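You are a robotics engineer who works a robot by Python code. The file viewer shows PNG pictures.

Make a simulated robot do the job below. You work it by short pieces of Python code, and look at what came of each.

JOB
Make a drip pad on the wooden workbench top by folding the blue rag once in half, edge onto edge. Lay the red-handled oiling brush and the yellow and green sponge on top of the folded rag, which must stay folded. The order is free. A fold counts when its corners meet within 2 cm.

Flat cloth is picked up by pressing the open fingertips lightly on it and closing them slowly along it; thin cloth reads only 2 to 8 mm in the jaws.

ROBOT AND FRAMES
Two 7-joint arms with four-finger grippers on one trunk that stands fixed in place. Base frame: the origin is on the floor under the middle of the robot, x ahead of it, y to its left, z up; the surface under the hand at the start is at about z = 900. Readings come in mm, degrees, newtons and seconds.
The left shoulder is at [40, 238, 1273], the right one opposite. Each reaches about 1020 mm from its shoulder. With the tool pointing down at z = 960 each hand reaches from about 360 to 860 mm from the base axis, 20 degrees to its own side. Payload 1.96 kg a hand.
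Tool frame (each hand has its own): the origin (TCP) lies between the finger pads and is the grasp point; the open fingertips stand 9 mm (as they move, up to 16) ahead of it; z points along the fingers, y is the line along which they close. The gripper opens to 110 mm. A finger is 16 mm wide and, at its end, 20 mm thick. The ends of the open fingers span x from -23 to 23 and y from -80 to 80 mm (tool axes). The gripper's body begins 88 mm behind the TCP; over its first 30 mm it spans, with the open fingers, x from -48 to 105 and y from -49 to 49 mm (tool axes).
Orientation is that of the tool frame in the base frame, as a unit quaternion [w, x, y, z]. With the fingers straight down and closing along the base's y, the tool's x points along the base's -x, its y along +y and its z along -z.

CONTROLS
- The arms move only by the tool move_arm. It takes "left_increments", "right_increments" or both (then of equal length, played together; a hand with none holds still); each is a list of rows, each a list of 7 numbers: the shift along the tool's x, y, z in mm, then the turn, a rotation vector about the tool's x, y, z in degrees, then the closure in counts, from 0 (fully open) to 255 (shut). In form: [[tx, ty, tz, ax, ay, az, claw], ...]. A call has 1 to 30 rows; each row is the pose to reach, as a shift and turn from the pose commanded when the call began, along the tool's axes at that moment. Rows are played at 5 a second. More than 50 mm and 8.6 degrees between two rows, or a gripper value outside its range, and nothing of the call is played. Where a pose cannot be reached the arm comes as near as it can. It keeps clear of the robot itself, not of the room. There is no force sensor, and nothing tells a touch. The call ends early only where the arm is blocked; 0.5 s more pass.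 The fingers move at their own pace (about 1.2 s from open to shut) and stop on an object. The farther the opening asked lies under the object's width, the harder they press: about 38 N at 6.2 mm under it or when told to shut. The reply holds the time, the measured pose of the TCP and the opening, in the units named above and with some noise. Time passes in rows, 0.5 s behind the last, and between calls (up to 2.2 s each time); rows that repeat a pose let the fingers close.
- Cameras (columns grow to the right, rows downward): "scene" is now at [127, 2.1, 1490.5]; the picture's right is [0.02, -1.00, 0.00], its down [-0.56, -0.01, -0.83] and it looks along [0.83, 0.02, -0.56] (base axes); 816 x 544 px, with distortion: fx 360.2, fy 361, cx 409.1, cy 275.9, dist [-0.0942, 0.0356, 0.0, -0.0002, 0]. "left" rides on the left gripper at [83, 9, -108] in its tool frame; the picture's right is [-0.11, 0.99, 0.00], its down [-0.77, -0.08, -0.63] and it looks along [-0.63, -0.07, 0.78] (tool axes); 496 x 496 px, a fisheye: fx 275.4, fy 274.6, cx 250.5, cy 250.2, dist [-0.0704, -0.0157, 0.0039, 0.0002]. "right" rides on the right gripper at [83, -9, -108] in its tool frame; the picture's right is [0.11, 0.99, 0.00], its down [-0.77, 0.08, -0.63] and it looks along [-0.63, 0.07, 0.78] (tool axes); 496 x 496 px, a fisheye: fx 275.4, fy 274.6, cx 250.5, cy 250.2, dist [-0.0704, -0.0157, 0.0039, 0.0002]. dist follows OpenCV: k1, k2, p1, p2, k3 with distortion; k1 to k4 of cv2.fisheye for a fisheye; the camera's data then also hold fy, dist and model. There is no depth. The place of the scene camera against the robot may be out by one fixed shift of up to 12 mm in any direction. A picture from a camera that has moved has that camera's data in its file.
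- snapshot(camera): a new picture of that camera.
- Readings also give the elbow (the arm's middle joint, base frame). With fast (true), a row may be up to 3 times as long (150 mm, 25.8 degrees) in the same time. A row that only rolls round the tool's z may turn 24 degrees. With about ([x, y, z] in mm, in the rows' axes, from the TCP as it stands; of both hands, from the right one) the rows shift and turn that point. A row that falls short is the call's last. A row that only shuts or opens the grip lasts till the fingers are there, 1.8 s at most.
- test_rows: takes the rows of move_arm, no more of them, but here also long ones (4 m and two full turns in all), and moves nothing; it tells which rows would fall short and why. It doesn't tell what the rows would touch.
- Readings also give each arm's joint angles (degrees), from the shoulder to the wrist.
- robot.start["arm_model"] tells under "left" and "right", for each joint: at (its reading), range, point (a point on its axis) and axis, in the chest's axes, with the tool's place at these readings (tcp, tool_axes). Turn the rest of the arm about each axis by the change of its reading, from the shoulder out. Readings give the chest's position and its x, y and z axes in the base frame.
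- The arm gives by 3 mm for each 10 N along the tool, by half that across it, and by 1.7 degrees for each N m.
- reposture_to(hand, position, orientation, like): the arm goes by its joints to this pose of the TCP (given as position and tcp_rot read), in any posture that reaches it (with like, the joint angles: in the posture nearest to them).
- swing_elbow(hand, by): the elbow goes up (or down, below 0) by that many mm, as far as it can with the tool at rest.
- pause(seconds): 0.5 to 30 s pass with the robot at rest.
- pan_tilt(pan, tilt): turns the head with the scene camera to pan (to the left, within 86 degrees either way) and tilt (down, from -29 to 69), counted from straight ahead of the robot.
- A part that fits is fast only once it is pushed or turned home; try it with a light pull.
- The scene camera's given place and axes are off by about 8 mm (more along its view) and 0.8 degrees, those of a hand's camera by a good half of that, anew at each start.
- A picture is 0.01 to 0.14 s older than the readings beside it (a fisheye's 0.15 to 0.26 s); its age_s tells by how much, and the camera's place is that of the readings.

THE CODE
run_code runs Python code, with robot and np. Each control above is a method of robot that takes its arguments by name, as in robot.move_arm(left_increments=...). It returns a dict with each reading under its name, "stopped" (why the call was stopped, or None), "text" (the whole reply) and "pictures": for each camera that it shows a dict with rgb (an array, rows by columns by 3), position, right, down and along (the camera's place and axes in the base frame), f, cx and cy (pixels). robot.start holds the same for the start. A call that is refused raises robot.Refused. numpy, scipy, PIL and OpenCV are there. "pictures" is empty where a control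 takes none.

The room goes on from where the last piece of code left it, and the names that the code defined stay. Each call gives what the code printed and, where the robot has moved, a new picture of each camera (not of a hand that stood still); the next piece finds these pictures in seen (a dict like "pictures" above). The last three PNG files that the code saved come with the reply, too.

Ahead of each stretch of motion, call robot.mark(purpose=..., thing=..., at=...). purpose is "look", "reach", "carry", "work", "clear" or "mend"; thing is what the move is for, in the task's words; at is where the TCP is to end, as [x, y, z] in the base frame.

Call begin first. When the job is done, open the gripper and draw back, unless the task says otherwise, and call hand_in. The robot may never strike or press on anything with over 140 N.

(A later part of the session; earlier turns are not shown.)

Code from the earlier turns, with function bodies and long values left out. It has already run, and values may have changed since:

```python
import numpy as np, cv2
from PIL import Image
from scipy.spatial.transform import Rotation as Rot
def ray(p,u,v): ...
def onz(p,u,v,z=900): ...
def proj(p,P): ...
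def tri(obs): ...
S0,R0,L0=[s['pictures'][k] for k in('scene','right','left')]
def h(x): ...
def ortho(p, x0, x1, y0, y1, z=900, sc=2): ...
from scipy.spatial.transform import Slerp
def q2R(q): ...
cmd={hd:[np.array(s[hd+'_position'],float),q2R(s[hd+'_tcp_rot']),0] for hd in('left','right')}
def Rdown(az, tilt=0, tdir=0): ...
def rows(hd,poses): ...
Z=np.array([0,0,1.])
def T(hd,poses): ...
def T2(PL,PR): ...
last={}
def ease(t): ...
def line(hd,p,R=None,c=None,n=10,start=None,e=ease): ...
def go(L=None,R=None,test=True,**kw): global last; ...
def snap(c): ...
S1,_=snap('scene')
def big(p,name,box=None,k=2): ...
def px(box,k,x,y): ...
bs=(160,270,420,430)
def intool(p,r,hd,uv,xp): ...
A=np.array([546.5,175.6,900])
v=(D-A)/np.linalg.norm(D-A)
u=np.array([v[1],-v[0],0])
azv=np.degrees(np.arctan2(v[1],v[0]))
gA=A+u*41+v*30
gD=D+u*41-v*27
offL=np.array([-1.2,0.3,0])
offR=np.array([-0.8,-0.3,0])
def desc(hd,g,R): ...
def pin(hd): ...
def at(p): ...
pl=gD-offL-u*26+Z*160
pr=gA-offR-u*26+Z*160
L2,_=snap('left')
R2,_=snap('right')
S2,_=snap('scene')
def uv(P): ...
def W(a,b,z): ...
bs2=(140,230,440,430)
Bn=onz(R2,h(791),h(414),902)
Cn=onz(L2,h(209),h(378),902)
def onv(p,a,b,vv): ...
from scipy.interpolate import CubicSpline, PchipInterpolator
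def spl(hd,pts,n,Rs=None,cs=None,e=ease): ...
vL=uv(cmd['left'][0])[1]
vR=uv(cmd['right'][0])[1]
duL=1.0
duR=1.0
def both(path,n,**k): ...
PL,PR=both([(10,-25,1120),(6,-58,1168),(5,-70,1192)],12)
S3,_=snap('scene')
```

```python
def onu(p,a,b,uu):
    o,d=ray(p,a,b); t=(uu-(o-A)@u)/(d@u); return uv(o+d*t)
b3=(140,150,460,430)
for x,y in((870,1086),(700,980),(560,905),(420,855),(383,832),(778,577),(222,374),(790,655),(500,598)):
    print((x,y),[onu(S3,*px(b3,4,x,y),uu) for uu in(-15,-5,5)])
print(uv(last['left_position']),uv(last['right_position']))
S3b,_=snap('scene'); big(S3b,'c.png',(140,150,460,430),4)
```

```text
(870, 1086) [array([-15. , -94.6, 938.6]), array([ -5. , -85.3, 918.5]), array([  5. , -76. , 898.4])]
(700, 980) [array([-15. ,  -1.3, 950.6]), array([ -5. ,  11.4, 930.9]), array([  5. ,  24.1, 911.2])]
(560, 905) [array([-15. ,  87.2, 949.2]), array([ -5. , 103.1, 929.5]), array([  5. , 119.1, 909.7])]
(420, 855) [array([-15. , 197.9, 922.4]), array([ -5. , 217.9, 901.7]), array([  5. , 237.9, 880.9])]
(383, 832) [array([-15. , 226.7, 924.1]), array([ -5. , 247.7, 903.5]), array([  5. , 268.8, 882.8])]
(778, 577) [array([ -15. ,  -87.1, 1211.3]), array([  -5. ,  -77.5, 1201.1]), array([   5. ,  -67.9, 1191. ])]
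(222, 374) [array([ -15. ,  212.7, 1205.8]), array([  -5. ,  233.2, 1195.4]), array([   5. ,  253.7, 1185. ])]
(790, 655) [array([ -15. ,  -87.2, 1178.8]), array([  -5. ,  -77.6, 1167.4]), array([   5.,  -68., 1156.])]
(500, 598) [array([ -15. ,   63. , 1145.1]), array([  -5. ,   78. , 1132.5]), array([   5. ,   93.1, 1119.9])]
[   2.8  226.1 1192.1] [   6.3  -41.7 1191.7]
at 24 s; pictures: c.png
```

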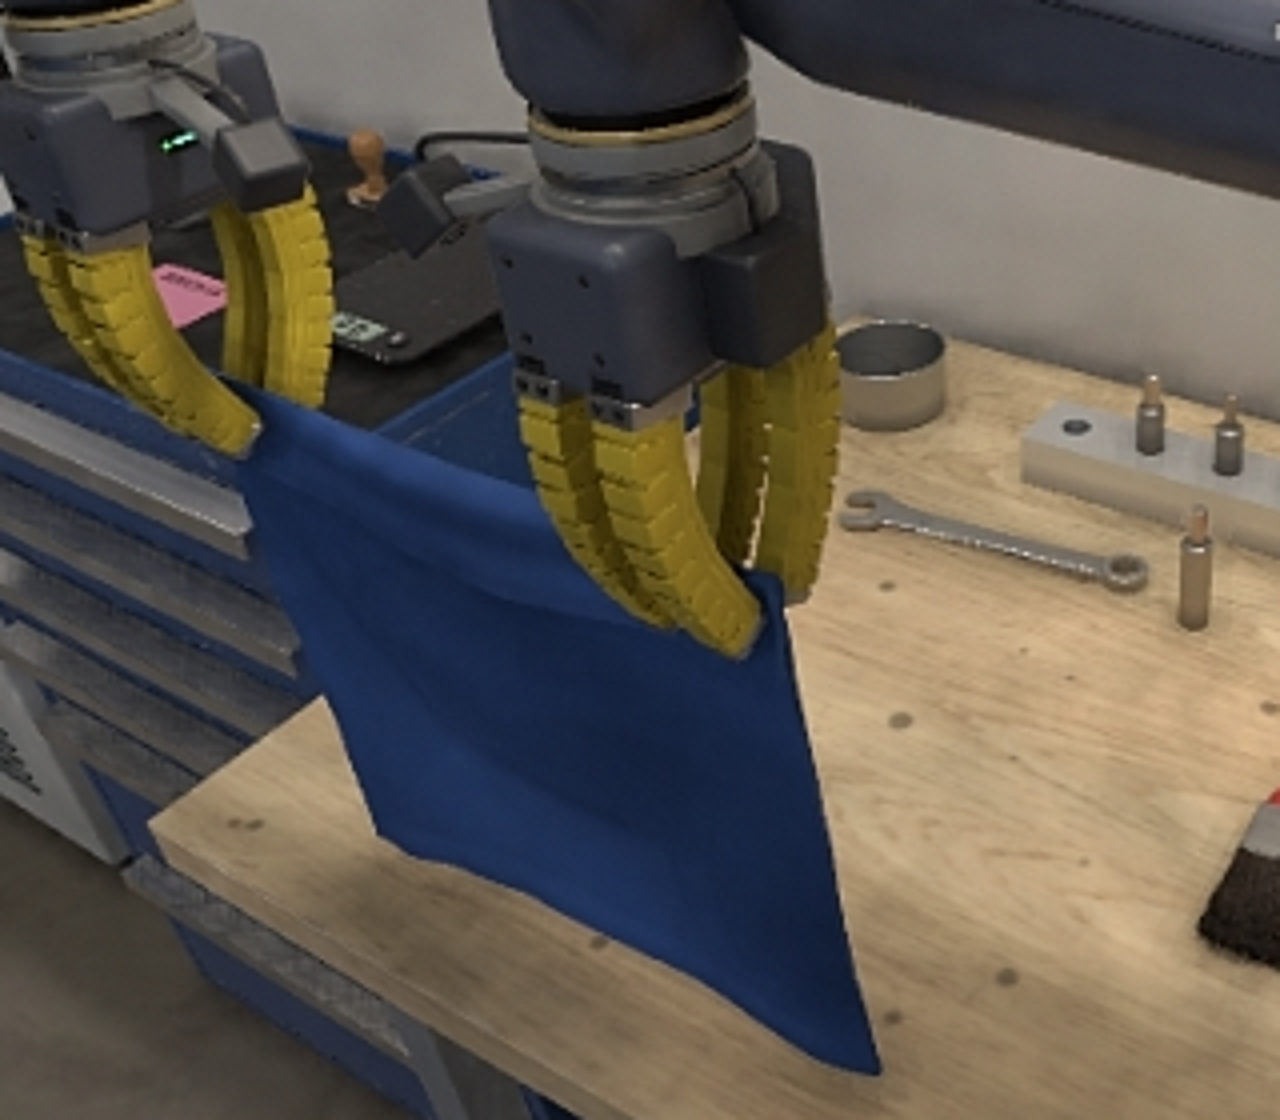

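```python
PL,PR=both([(11,-70,1177),(36,-70,1164),(68,-70,1146),(110,-70,1111),(156,-70,1063),(176,-70,1034)],18)
robot.mark(purpose='work',thing='blue rag',at=at(PL[-1][0]))
r=go(PL,PR)
L4,_=snap('left'); R4,_=snap('right'); S4,_=snap('scene')
big(S4,'c.png',(170,230,470,450),4)
```

```text
left cmd [ 809.8  293.9 1034. ] meas [ 810.   293.5 1033.1] d [ 0.2 -0.4 -0.9] rot [-0.2  0.  -0. ] w 8.1 j [89.0, 18.9, -89.8, 33.7, -125.1, 108.4, -138.0]
right cmd [ 684.3   57.8 1034. ] meas [ 683.3   56.5 1033.4] d [-1.  -1.3 -0.6] rot [0.  0.  0.2] w 7.7 j [86.0, 2.4, -84.2, 62.5, -133.6, 113.8, -39.9]
stopped None t 27.8
at 28 s; pictures: scene, right, left, c.png
```

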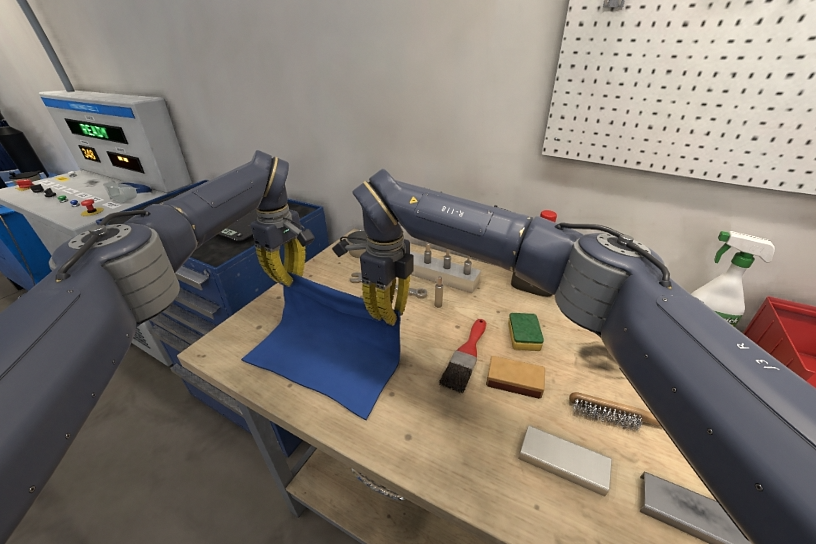

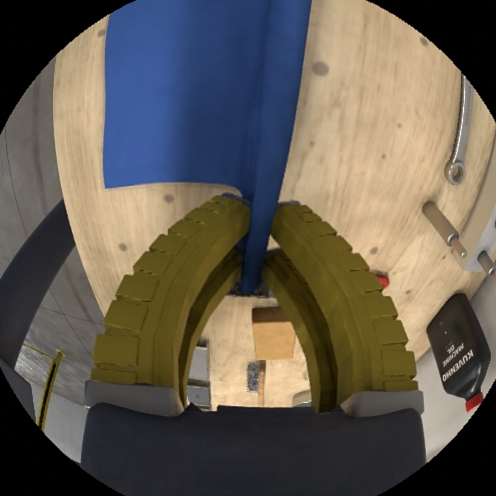

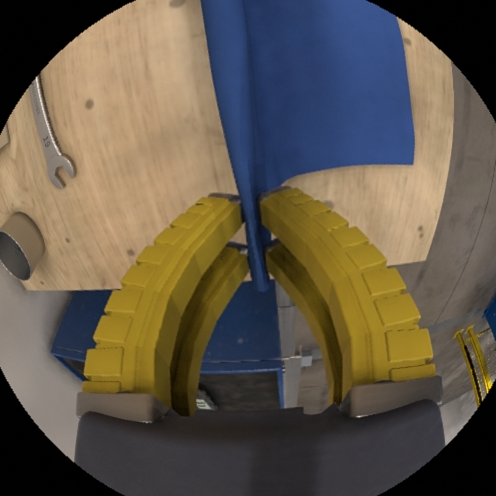

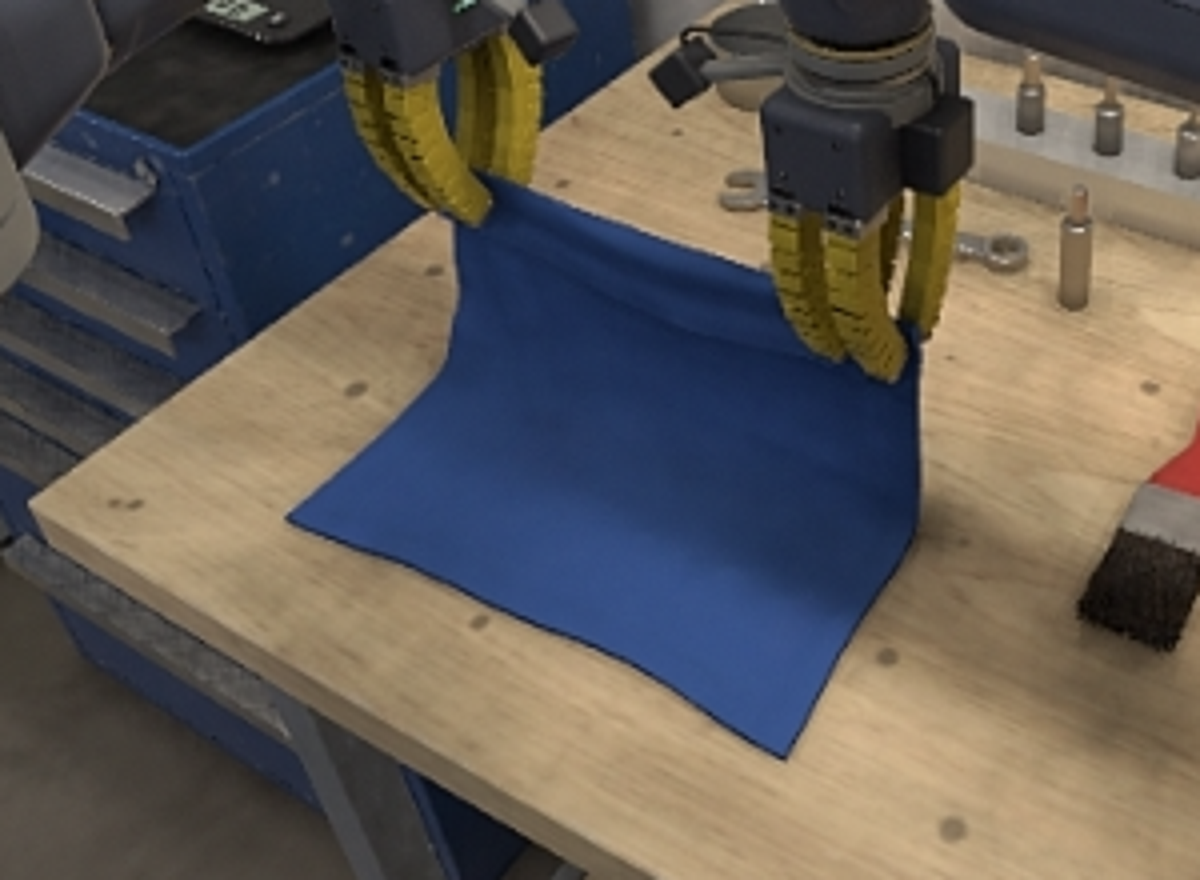

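```python
b4=(170,230,470,450)
print('scene B',uv(onz(S4,*px(b4,4,786,757),902)),'C',uv(onz(S4,*px(b4,4,286,519),902)))
print('scene A0',uv(onz(S1,*px(bs,5,820,699),902)),'D0',uv(onz(S1,*px(bs,5,274,397),902)))
print('R B',uv(onz(R4,104.5,188,902)),'L C',uv(onz(L4,414,164,902)))
def orthouv(p,u0,u1,v0,v1,z=902,sc=3):
    us=np.arange(u1,u0,-1/sc); vs=np.arange(v1,v0,-1/sc)
    U,V=np.meshgrid(us,vs,indexing='ij'); P=A+U.ravel()[:,None]*u+V.ravel()[:,None]*v; P[:,2]=z
    q=proj(p,P).astype(np.float32)
    im=np.ascontiguousarray(cv2.remap(p['rgb'],q[:,0].reshape(U.shape),q[:,1].reshape(U.shape),cv2.INTER_CUBIC))
    for x in range(int(np.ceil(u0/50)*50),int(u1),50):
        r_=int((u1-x)*sc); cv2.putText(im,str(x),(2,r_+4),0,0.45,(255,255,0),1)
        for y in range(int(np.ceil(v0/50)*50),int(v1),50): cv2.drawMarker(im,(int((v1-y)*sc),r_),(255,255,255),0,5,1)
    for y in range(int(np.ceil(v0/50)*50),int(v1),50): cv2.putText(im,str(y),(int((v1-y)*sc)-12,14),0,0.45,(255,255,0),1)
    return im
for n_,p in(('a',L4),('b',R4),('c',S4)): Image.fromarray(orthouv(p,-70,230,-130,320)).save(n_+'.png')
print(uv(last['left_position']),uv(last['right_position']))
```

```text
scene B [ 15.3 -89.3 902. ] C [ -1.2 233.8 902. ]
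scene A0 [ -8.1  -7.5 902. ] D0 [-11.6 313.5 902. ]
R B [ 24.9 -82.1 902. ] L C [  4.3 237.9 902. ]
[ 177.4  227.8 1033.1] [ 176.7  -41.  1033.4]
at 28 s; pictures: a.png, b.png, c.png
```

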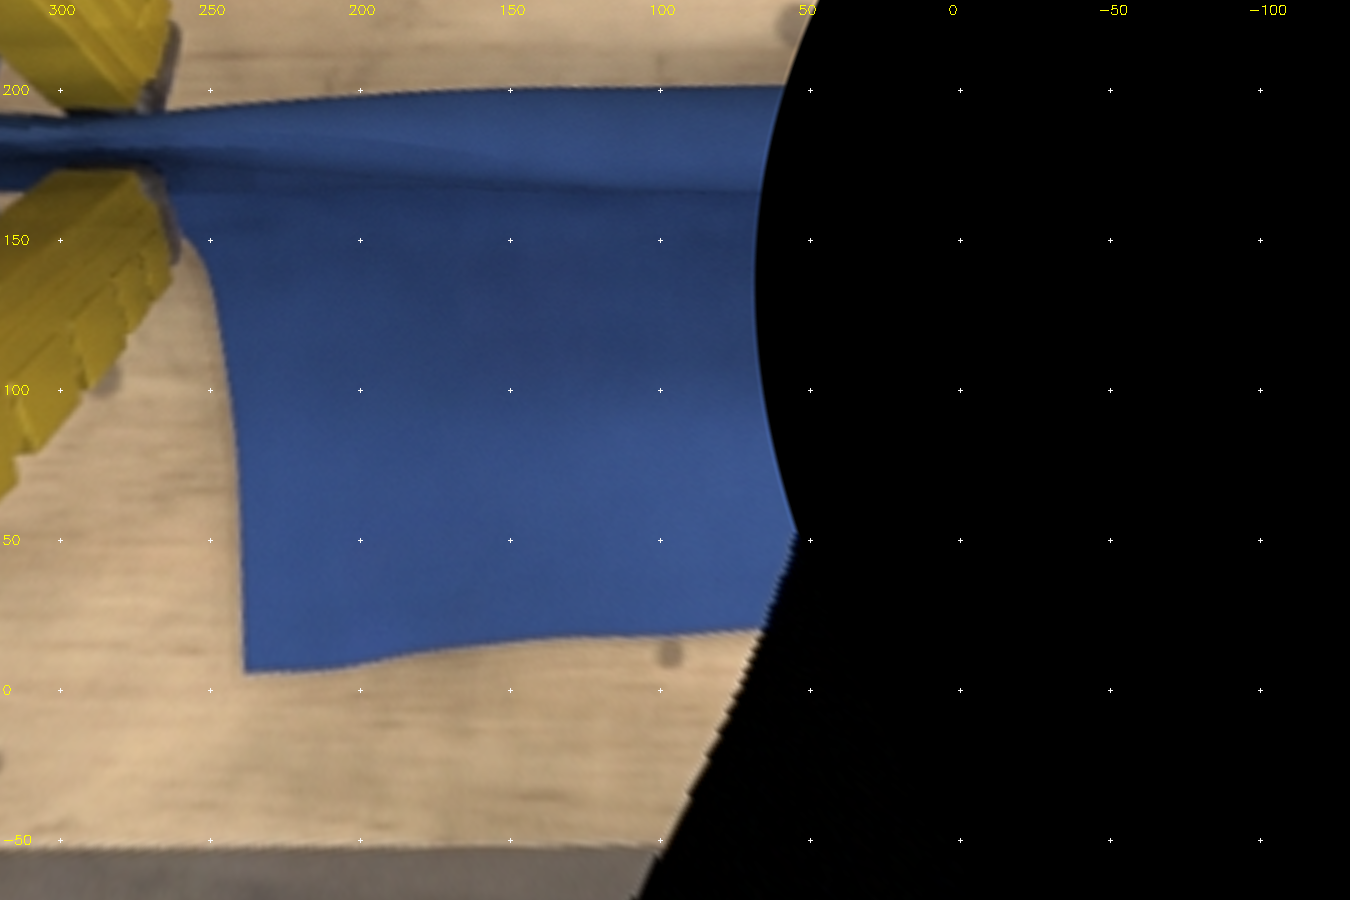

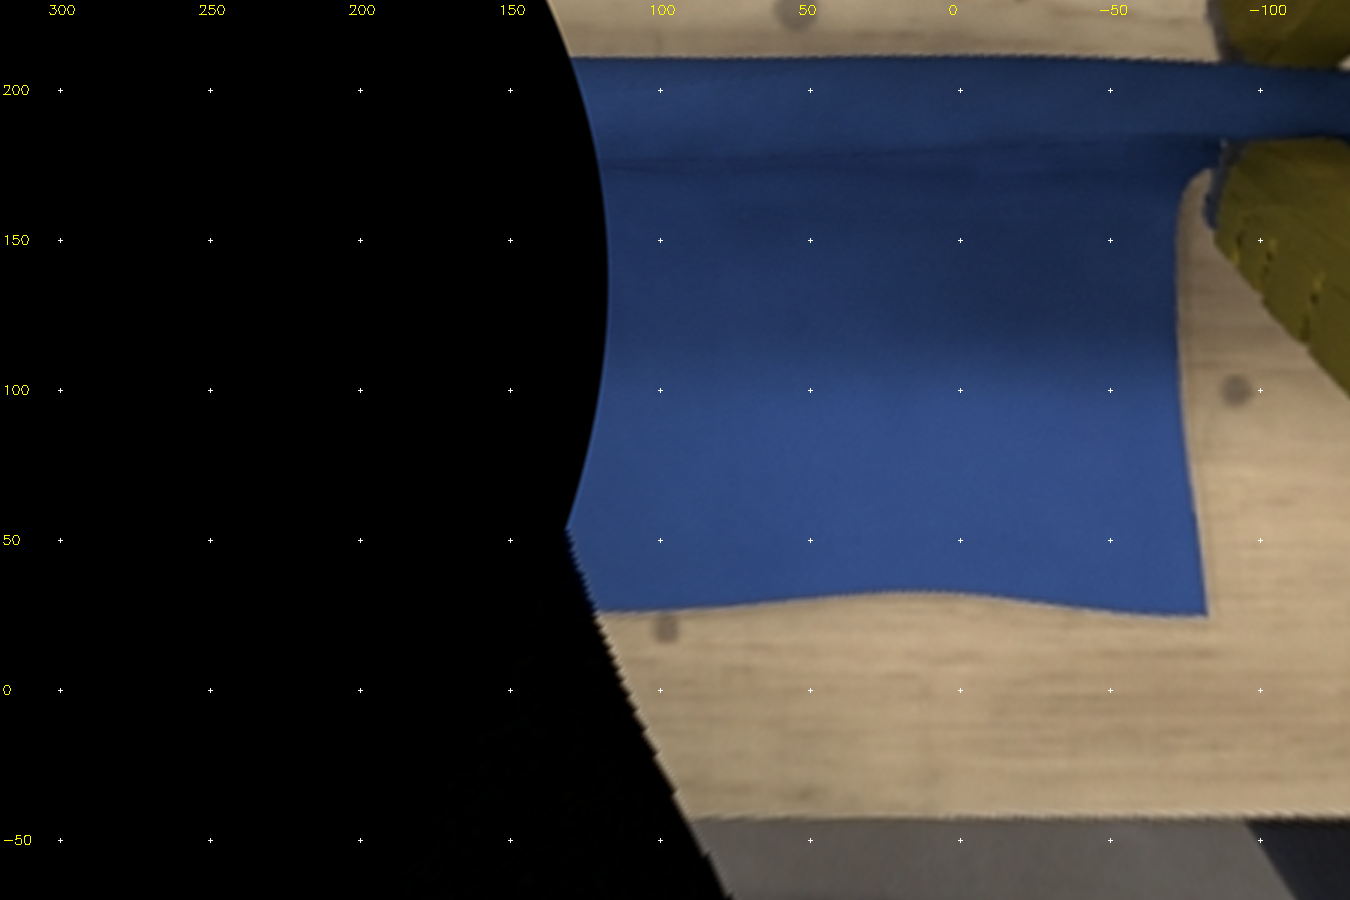

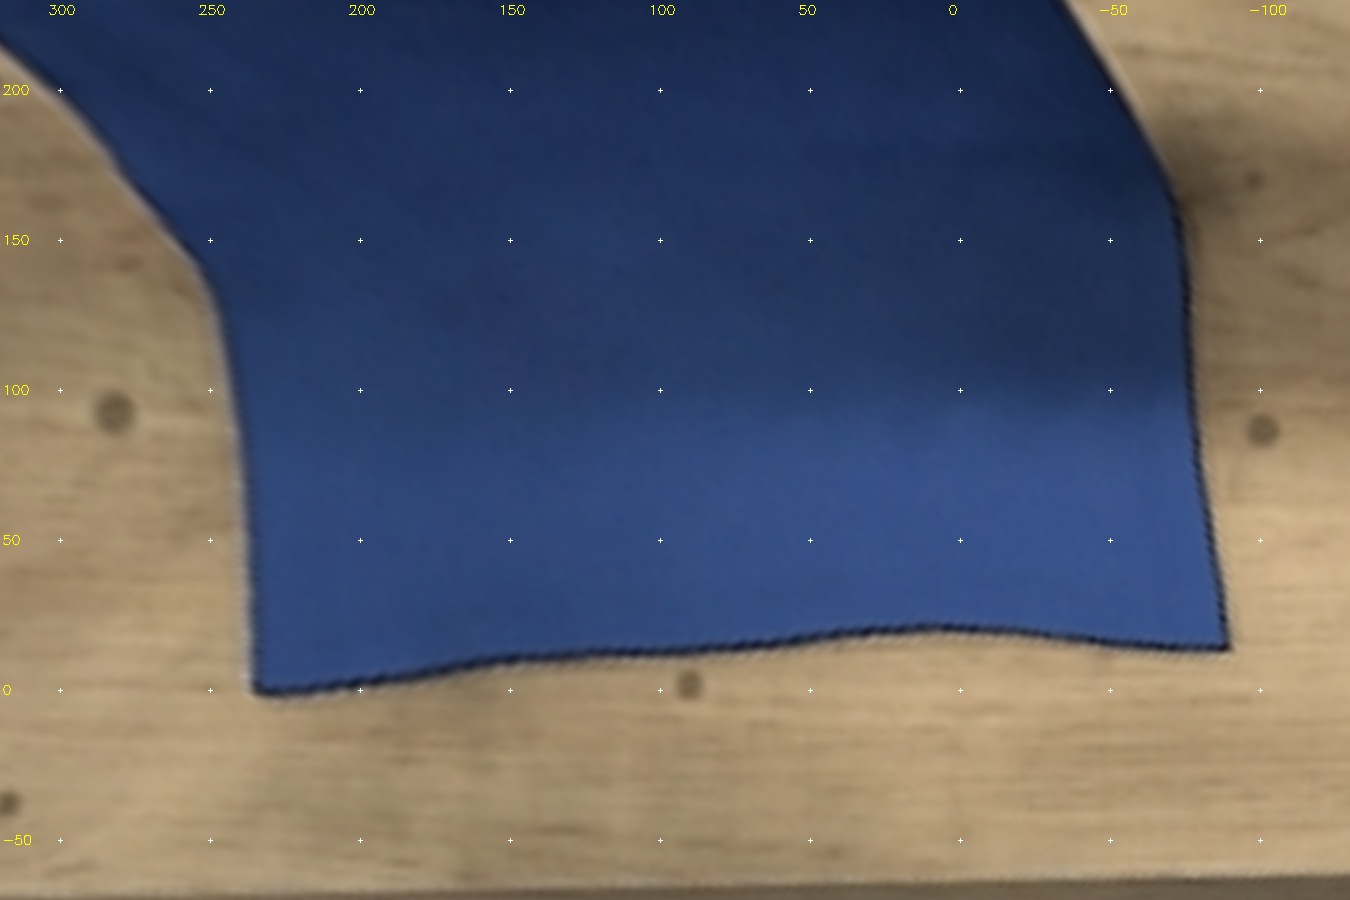

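```python
RL2=Rdown(azv+180+2.6); RR2=Rdown(azv+2.6)
tL=np.array([72+1,218.5]); tR=np.array([86+0.5,-48.5])
def back(hd,t,R):
    s0=uv(cmd[hd][0]); pts=[]
    for f,z in((0.22,1016),(0.52,990),(0.80,958),(0.96,936),(1,925)):
        q=s0[:2]+(t-s0[:2])*f; pts.append(W(q[0],q[1],z))
    sl=Slerp([0,1],Rot.concatenate([cmd[hd][1],R]))
    return spl(hd,pts,13,Rs=[sl(f) for f in(0.25,0.55,0.8,0.95,1)])
PL=back('left',tL,RL2); PR=back('right',tR,RR2)
robot.mark(purpose='work',thing='blue rag',at=at(PL[-1][0]))
r=go(PL,PR)
L5,_=snap('left'); R5,_=snap('right'); S5,_=snap('scene')
big(S5,'c.png',(200,270,440,450),5)
for n_,p in(('a',L5),('b',R5)): Image.fromarray(orthouv(p,-70,230,-130,320)).save(n_+'.png')
print(uv(last['left_position']),uv(last['right_position']))
```

```text
left cmd [713.5 334.3 925. ] meas [711.7 335.6 924.3] d [-1.8  1.3 -0.7] rot [ 0.   0.2 -0.2] w 8.1 j [77.7, 37.4, -85.8, 68.0, -128.9, 100.5, -115.9]
right cmd [600.1  92.2 925. ] meas [598.4  92.  924.2] d [-1.7 -0.2 -0.8] rot [0.  0.2 0.1] w 7.7 j [75.2, 3.0, -85.9, 76.9, -140.3, 109.2, -26.3]
stopped None t 31.1
[ 70.8 218.8 924.3] [ 85.1 -49.5 924.2]
at 31 s; pictures: scene, right, left, c.png, a.png, b.png
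```

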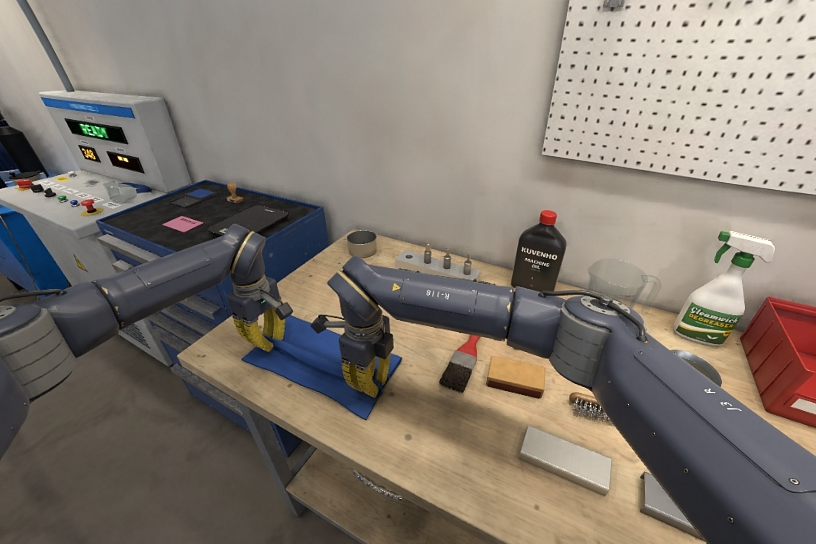

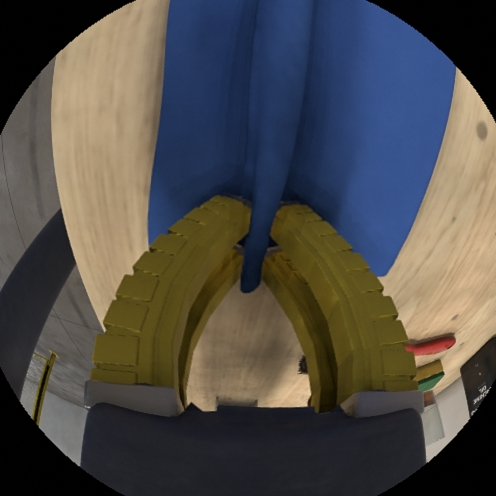

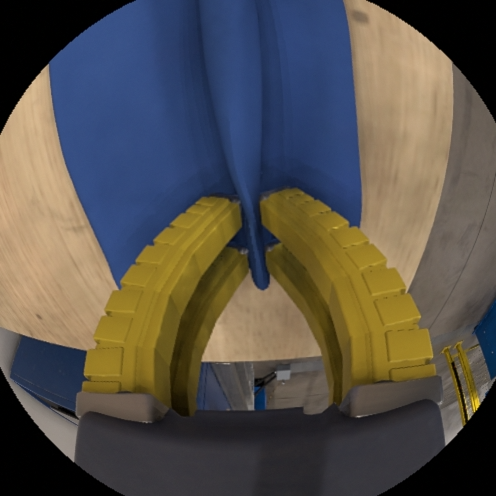

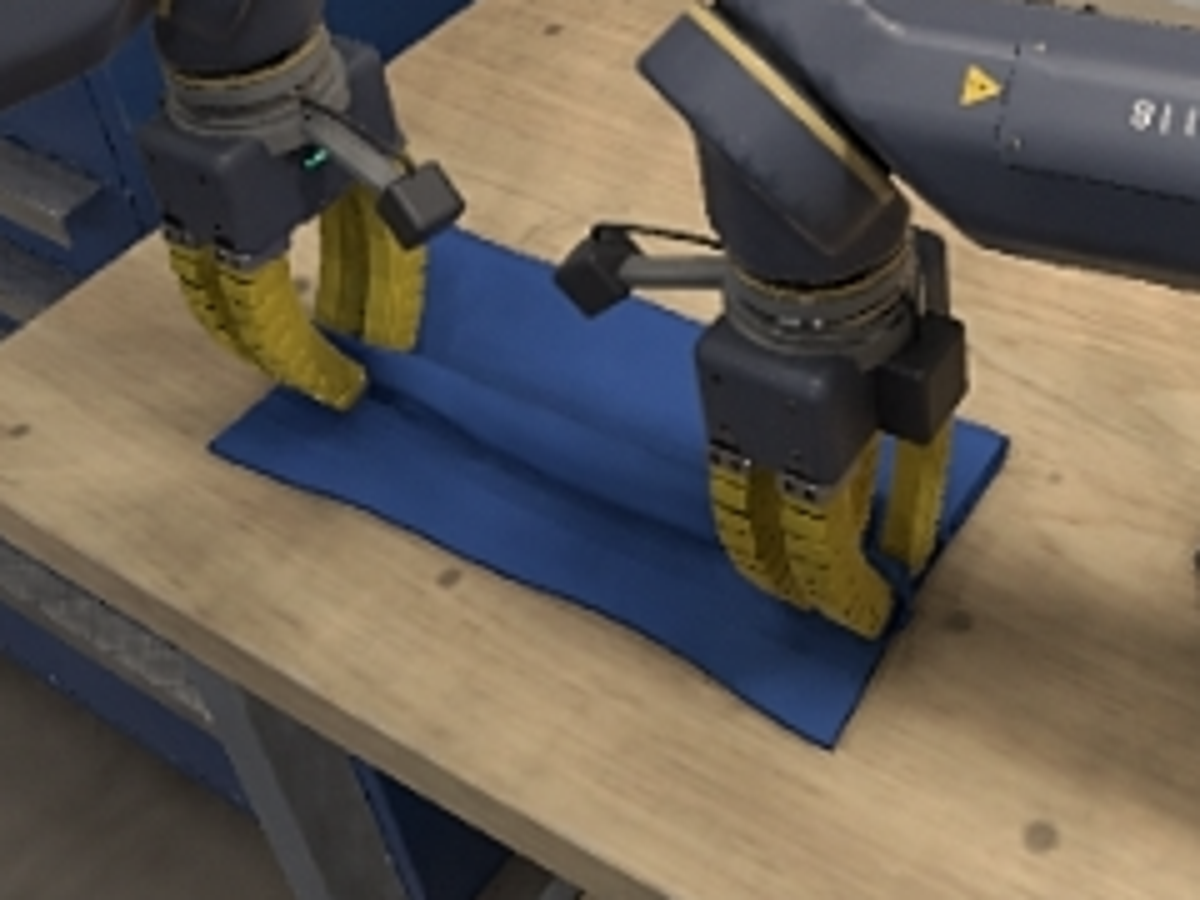

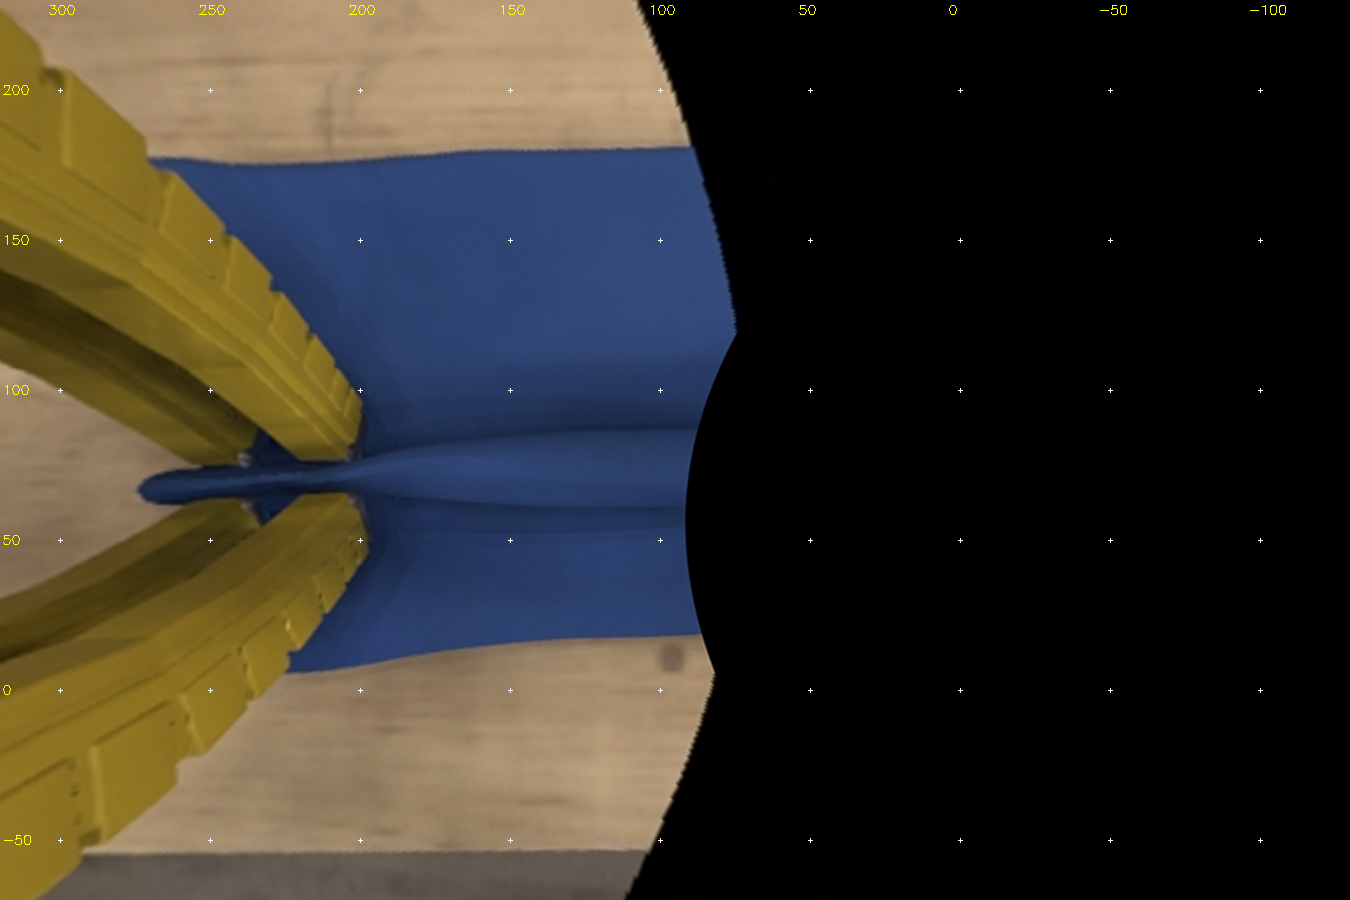

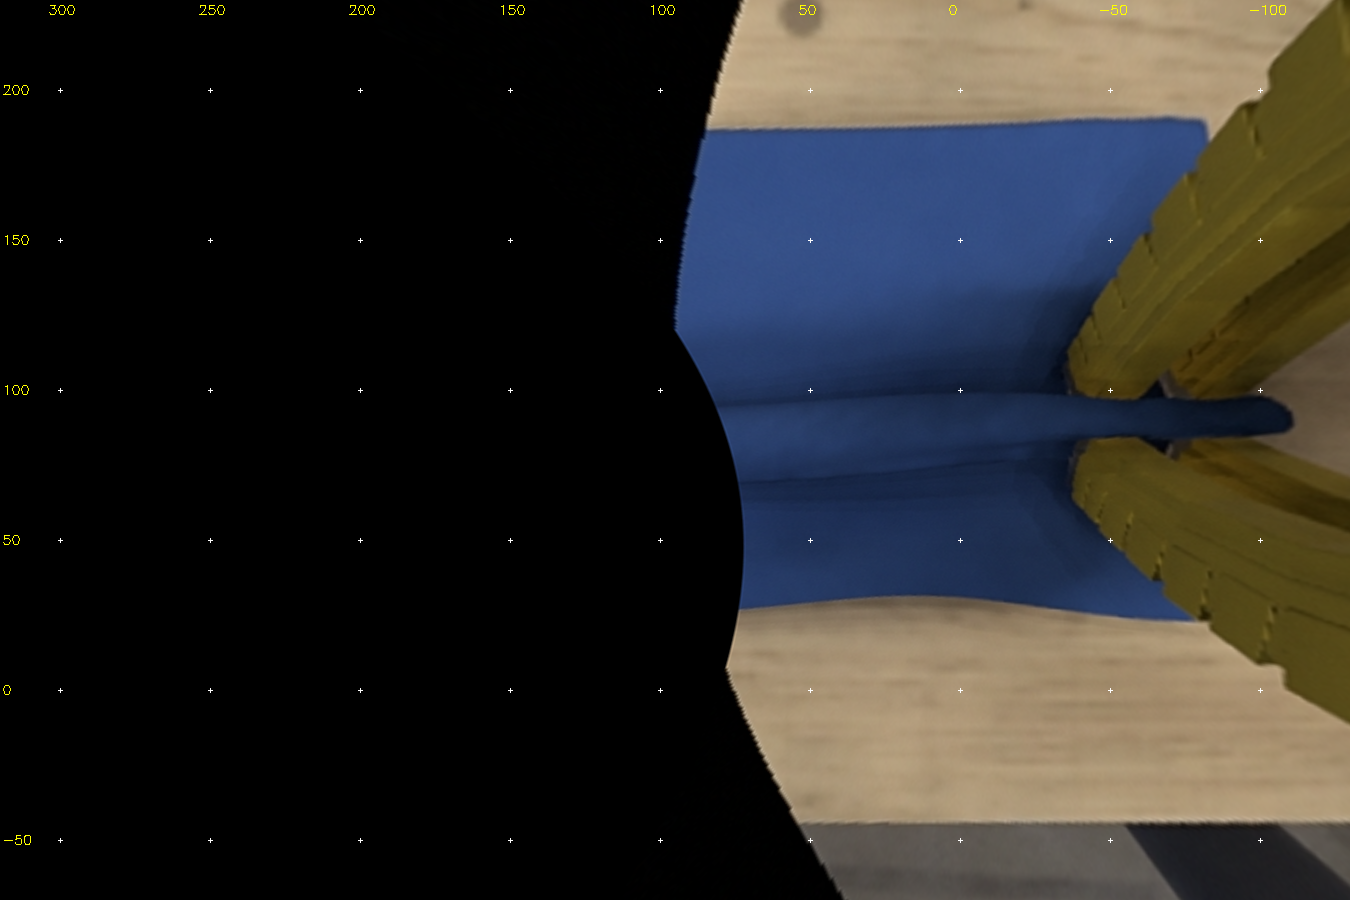

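```python
u2=Rot.from_euler('z',2.6,degrees=True).apply(u)
base={hd:cmd[hd][0].copy() for hd in('left','right')}
def unp(hd,seq):
    out=[]
    for du,z,c in seq:
        p=base[hd]-u2*du; p[2]=z; out.append((p,cmd[hd][1],c))
    return out
seq=[(0,921.5,255),(0,919,255),(0,918,255),(0.2,918,228),(0.5,918.1,220),(1.5,918.3,212),(3.2,918.5,204),(5.2,918.7,196),(7.2,919,188),(9.2,919.2,188),(11,919.3,188)]
robot.mark(purpose='work',thing='blue rag',at=at(unp('left',[(23,921,143)])[0][0]))
r=go(unp('left',seq),unp('right',seq))
L6,_=snap('left'); R6,_=snap('right'); S6,_=snap('scene')
big(S6,'c.png',(200,270,440,450),5); big(L6,'a.png',(130,60,390,320),4); big(R6,'b.png',(130,60,390,320),4)
print(uv(last['left_position']),uv(last['right_position']))
```

```text
left cmd [703.6 339.  919.3] meas [703.6 339.6 919.9] d [0.  0.6 0.6] rot [-0.4 -0.1  0.1] w 26.5 j [77.0, 39.0, -85.5, 70.4, -128.8, 99.8, -114.4]
right cmd [590.2  96.9 919.3] meas [588.1  97.3 919.9] d [-2.1  0.4  0.6] rot [-0.1 -0.1 -0. ] w 28.2 j [74.8, 2.8, -86.3, 78.2, -140.7, 109.1, -24.6]
stopped None t 35.0
[ 61.8 218.5 919.9] [ 73.5 -49.6 919.9]
at 35 s; pictures: scene, right, left, c.png, a.png, b.png
```

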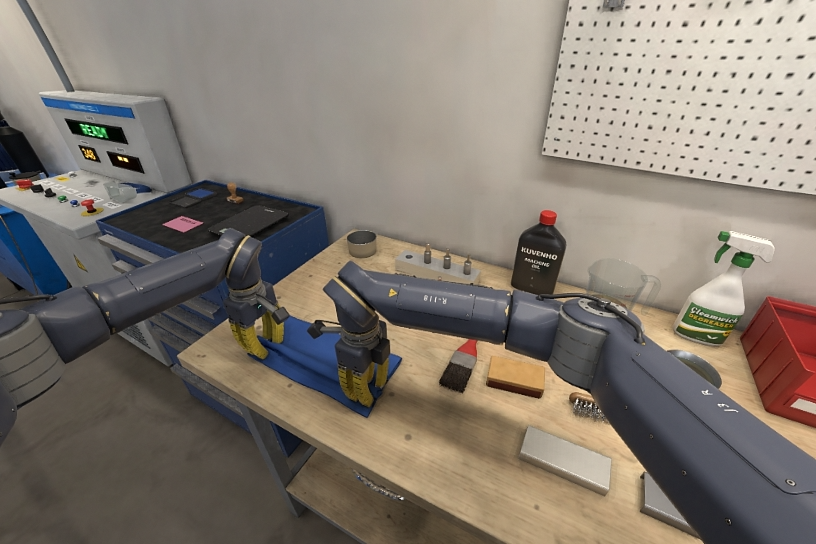

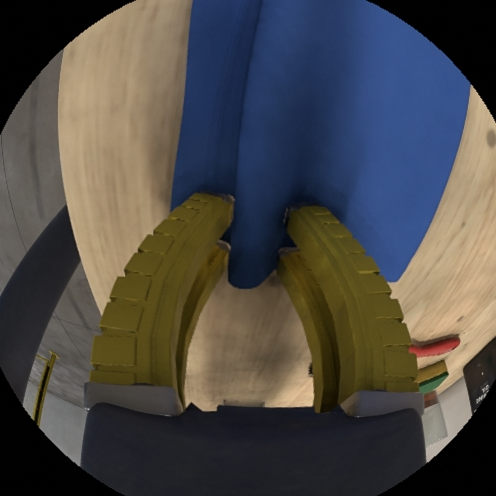

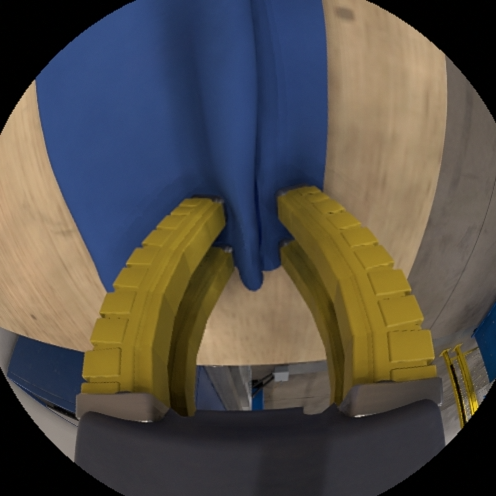

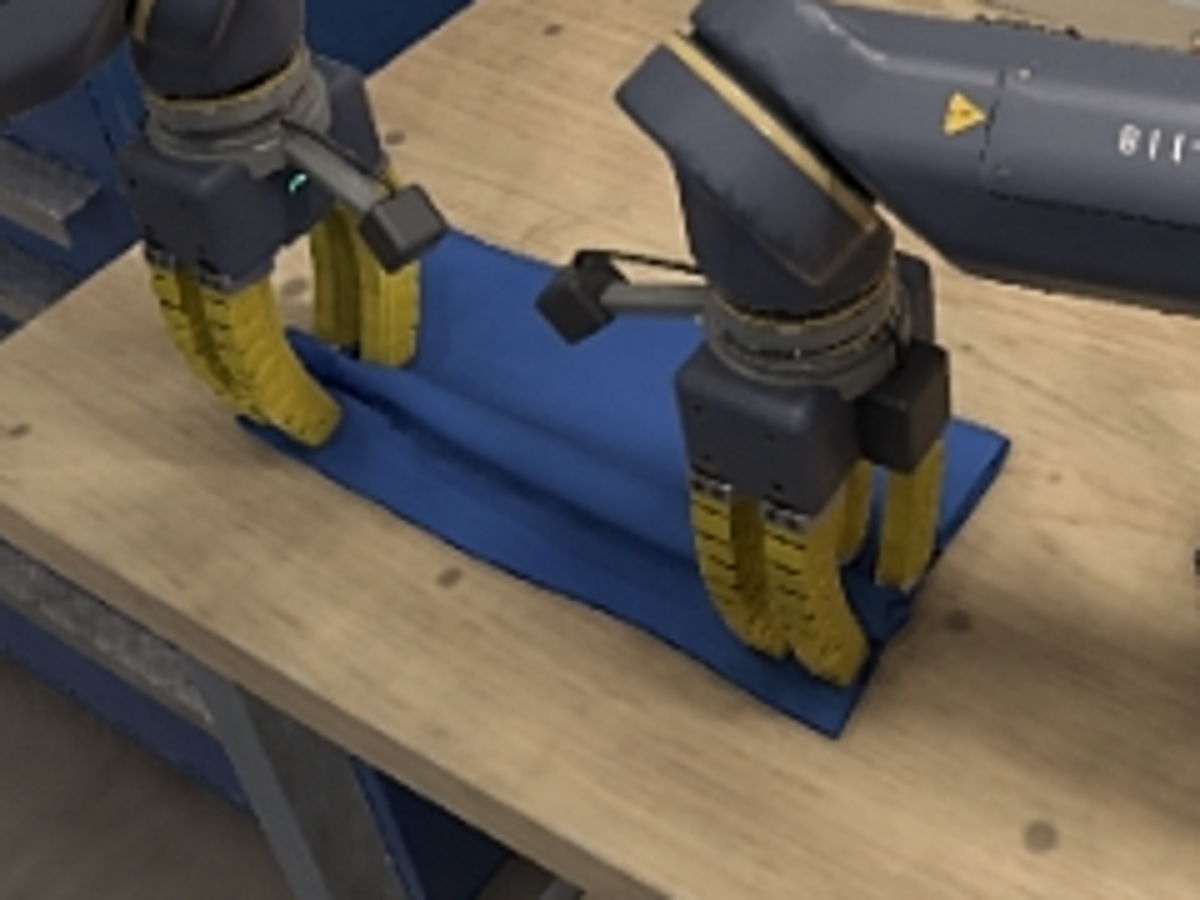

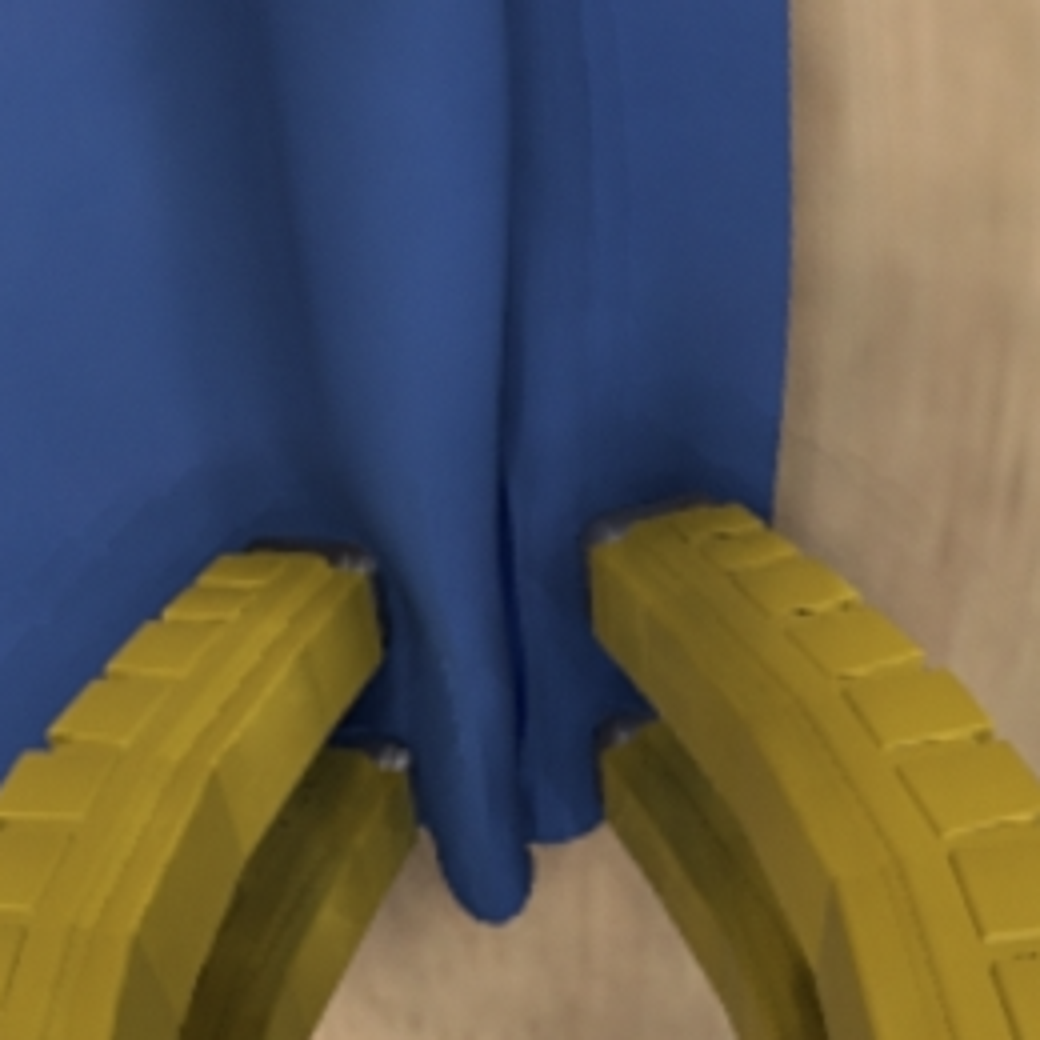

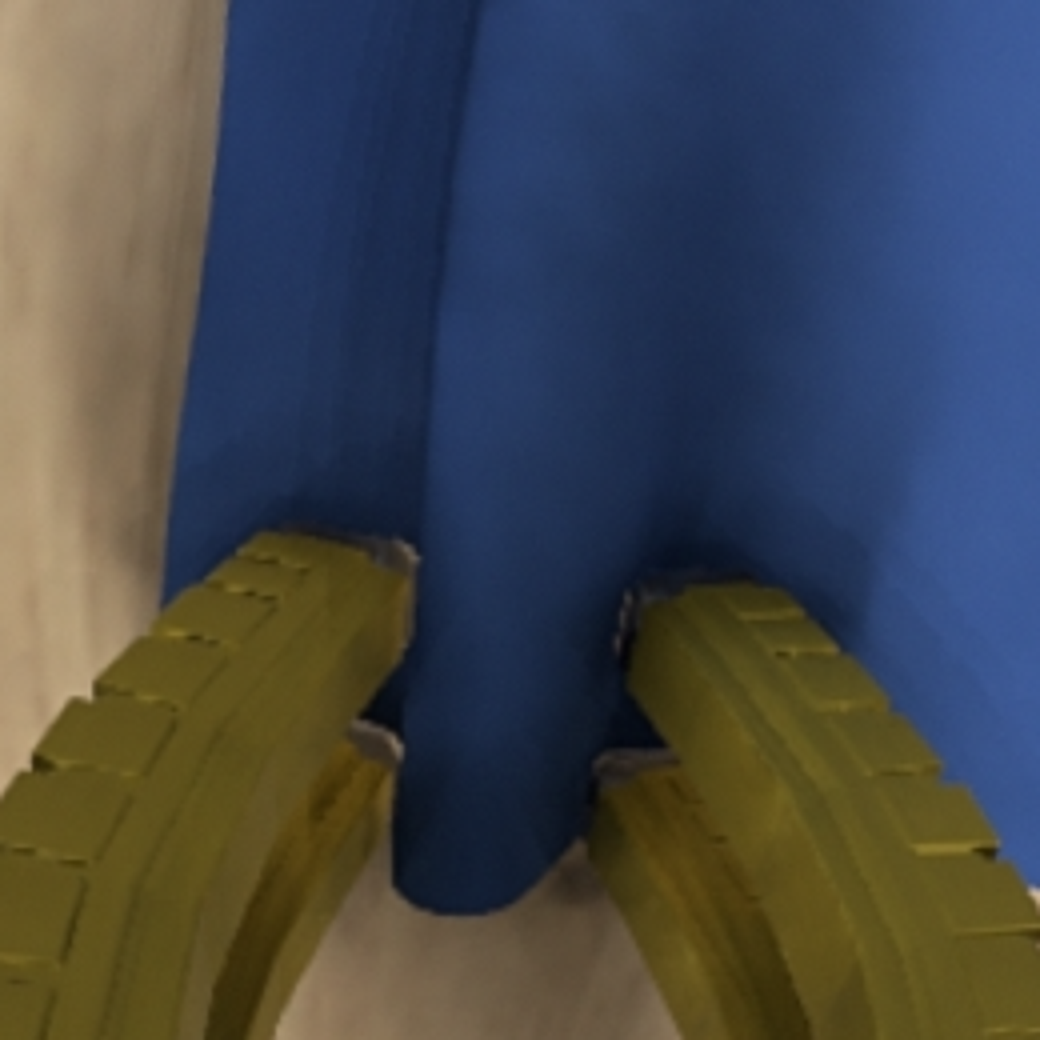

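```python
L6,_=snap('left'); R6,_=snap('right'); S6,_=snap('scene')
def enh(im):
    b=im[...,2].astype(float); g=np.clip((b-20)/(150-20),0,1)**0.8*255
    m=(im[...,2].astype(int)-im[...,0])>12
    out=im.copy(); out[m]=np.stack([g,g,g],-1)[m]; return out
a=np.hstack([orthouv(L6,-30,210,80,290),orthouv(R6,-30,210,-120,90)])
Image.fromarray(enh(a)).save('a.png')
Image.fromarray(enh(np.vstack([orthouv(S5,-30,150,-120,290),orthouv(S6,-30,150,-120,290)]))).save('b.png')
im=np.array(Image.fromarray(S6['rgb']).crop((230,320,410,425)).resize((1440,840),Image.BICUBIC)); Image.fromarray(enh(im)).save('c.png')
```

```text
at 35 s; pictures: a.png, b.png, c.png
```

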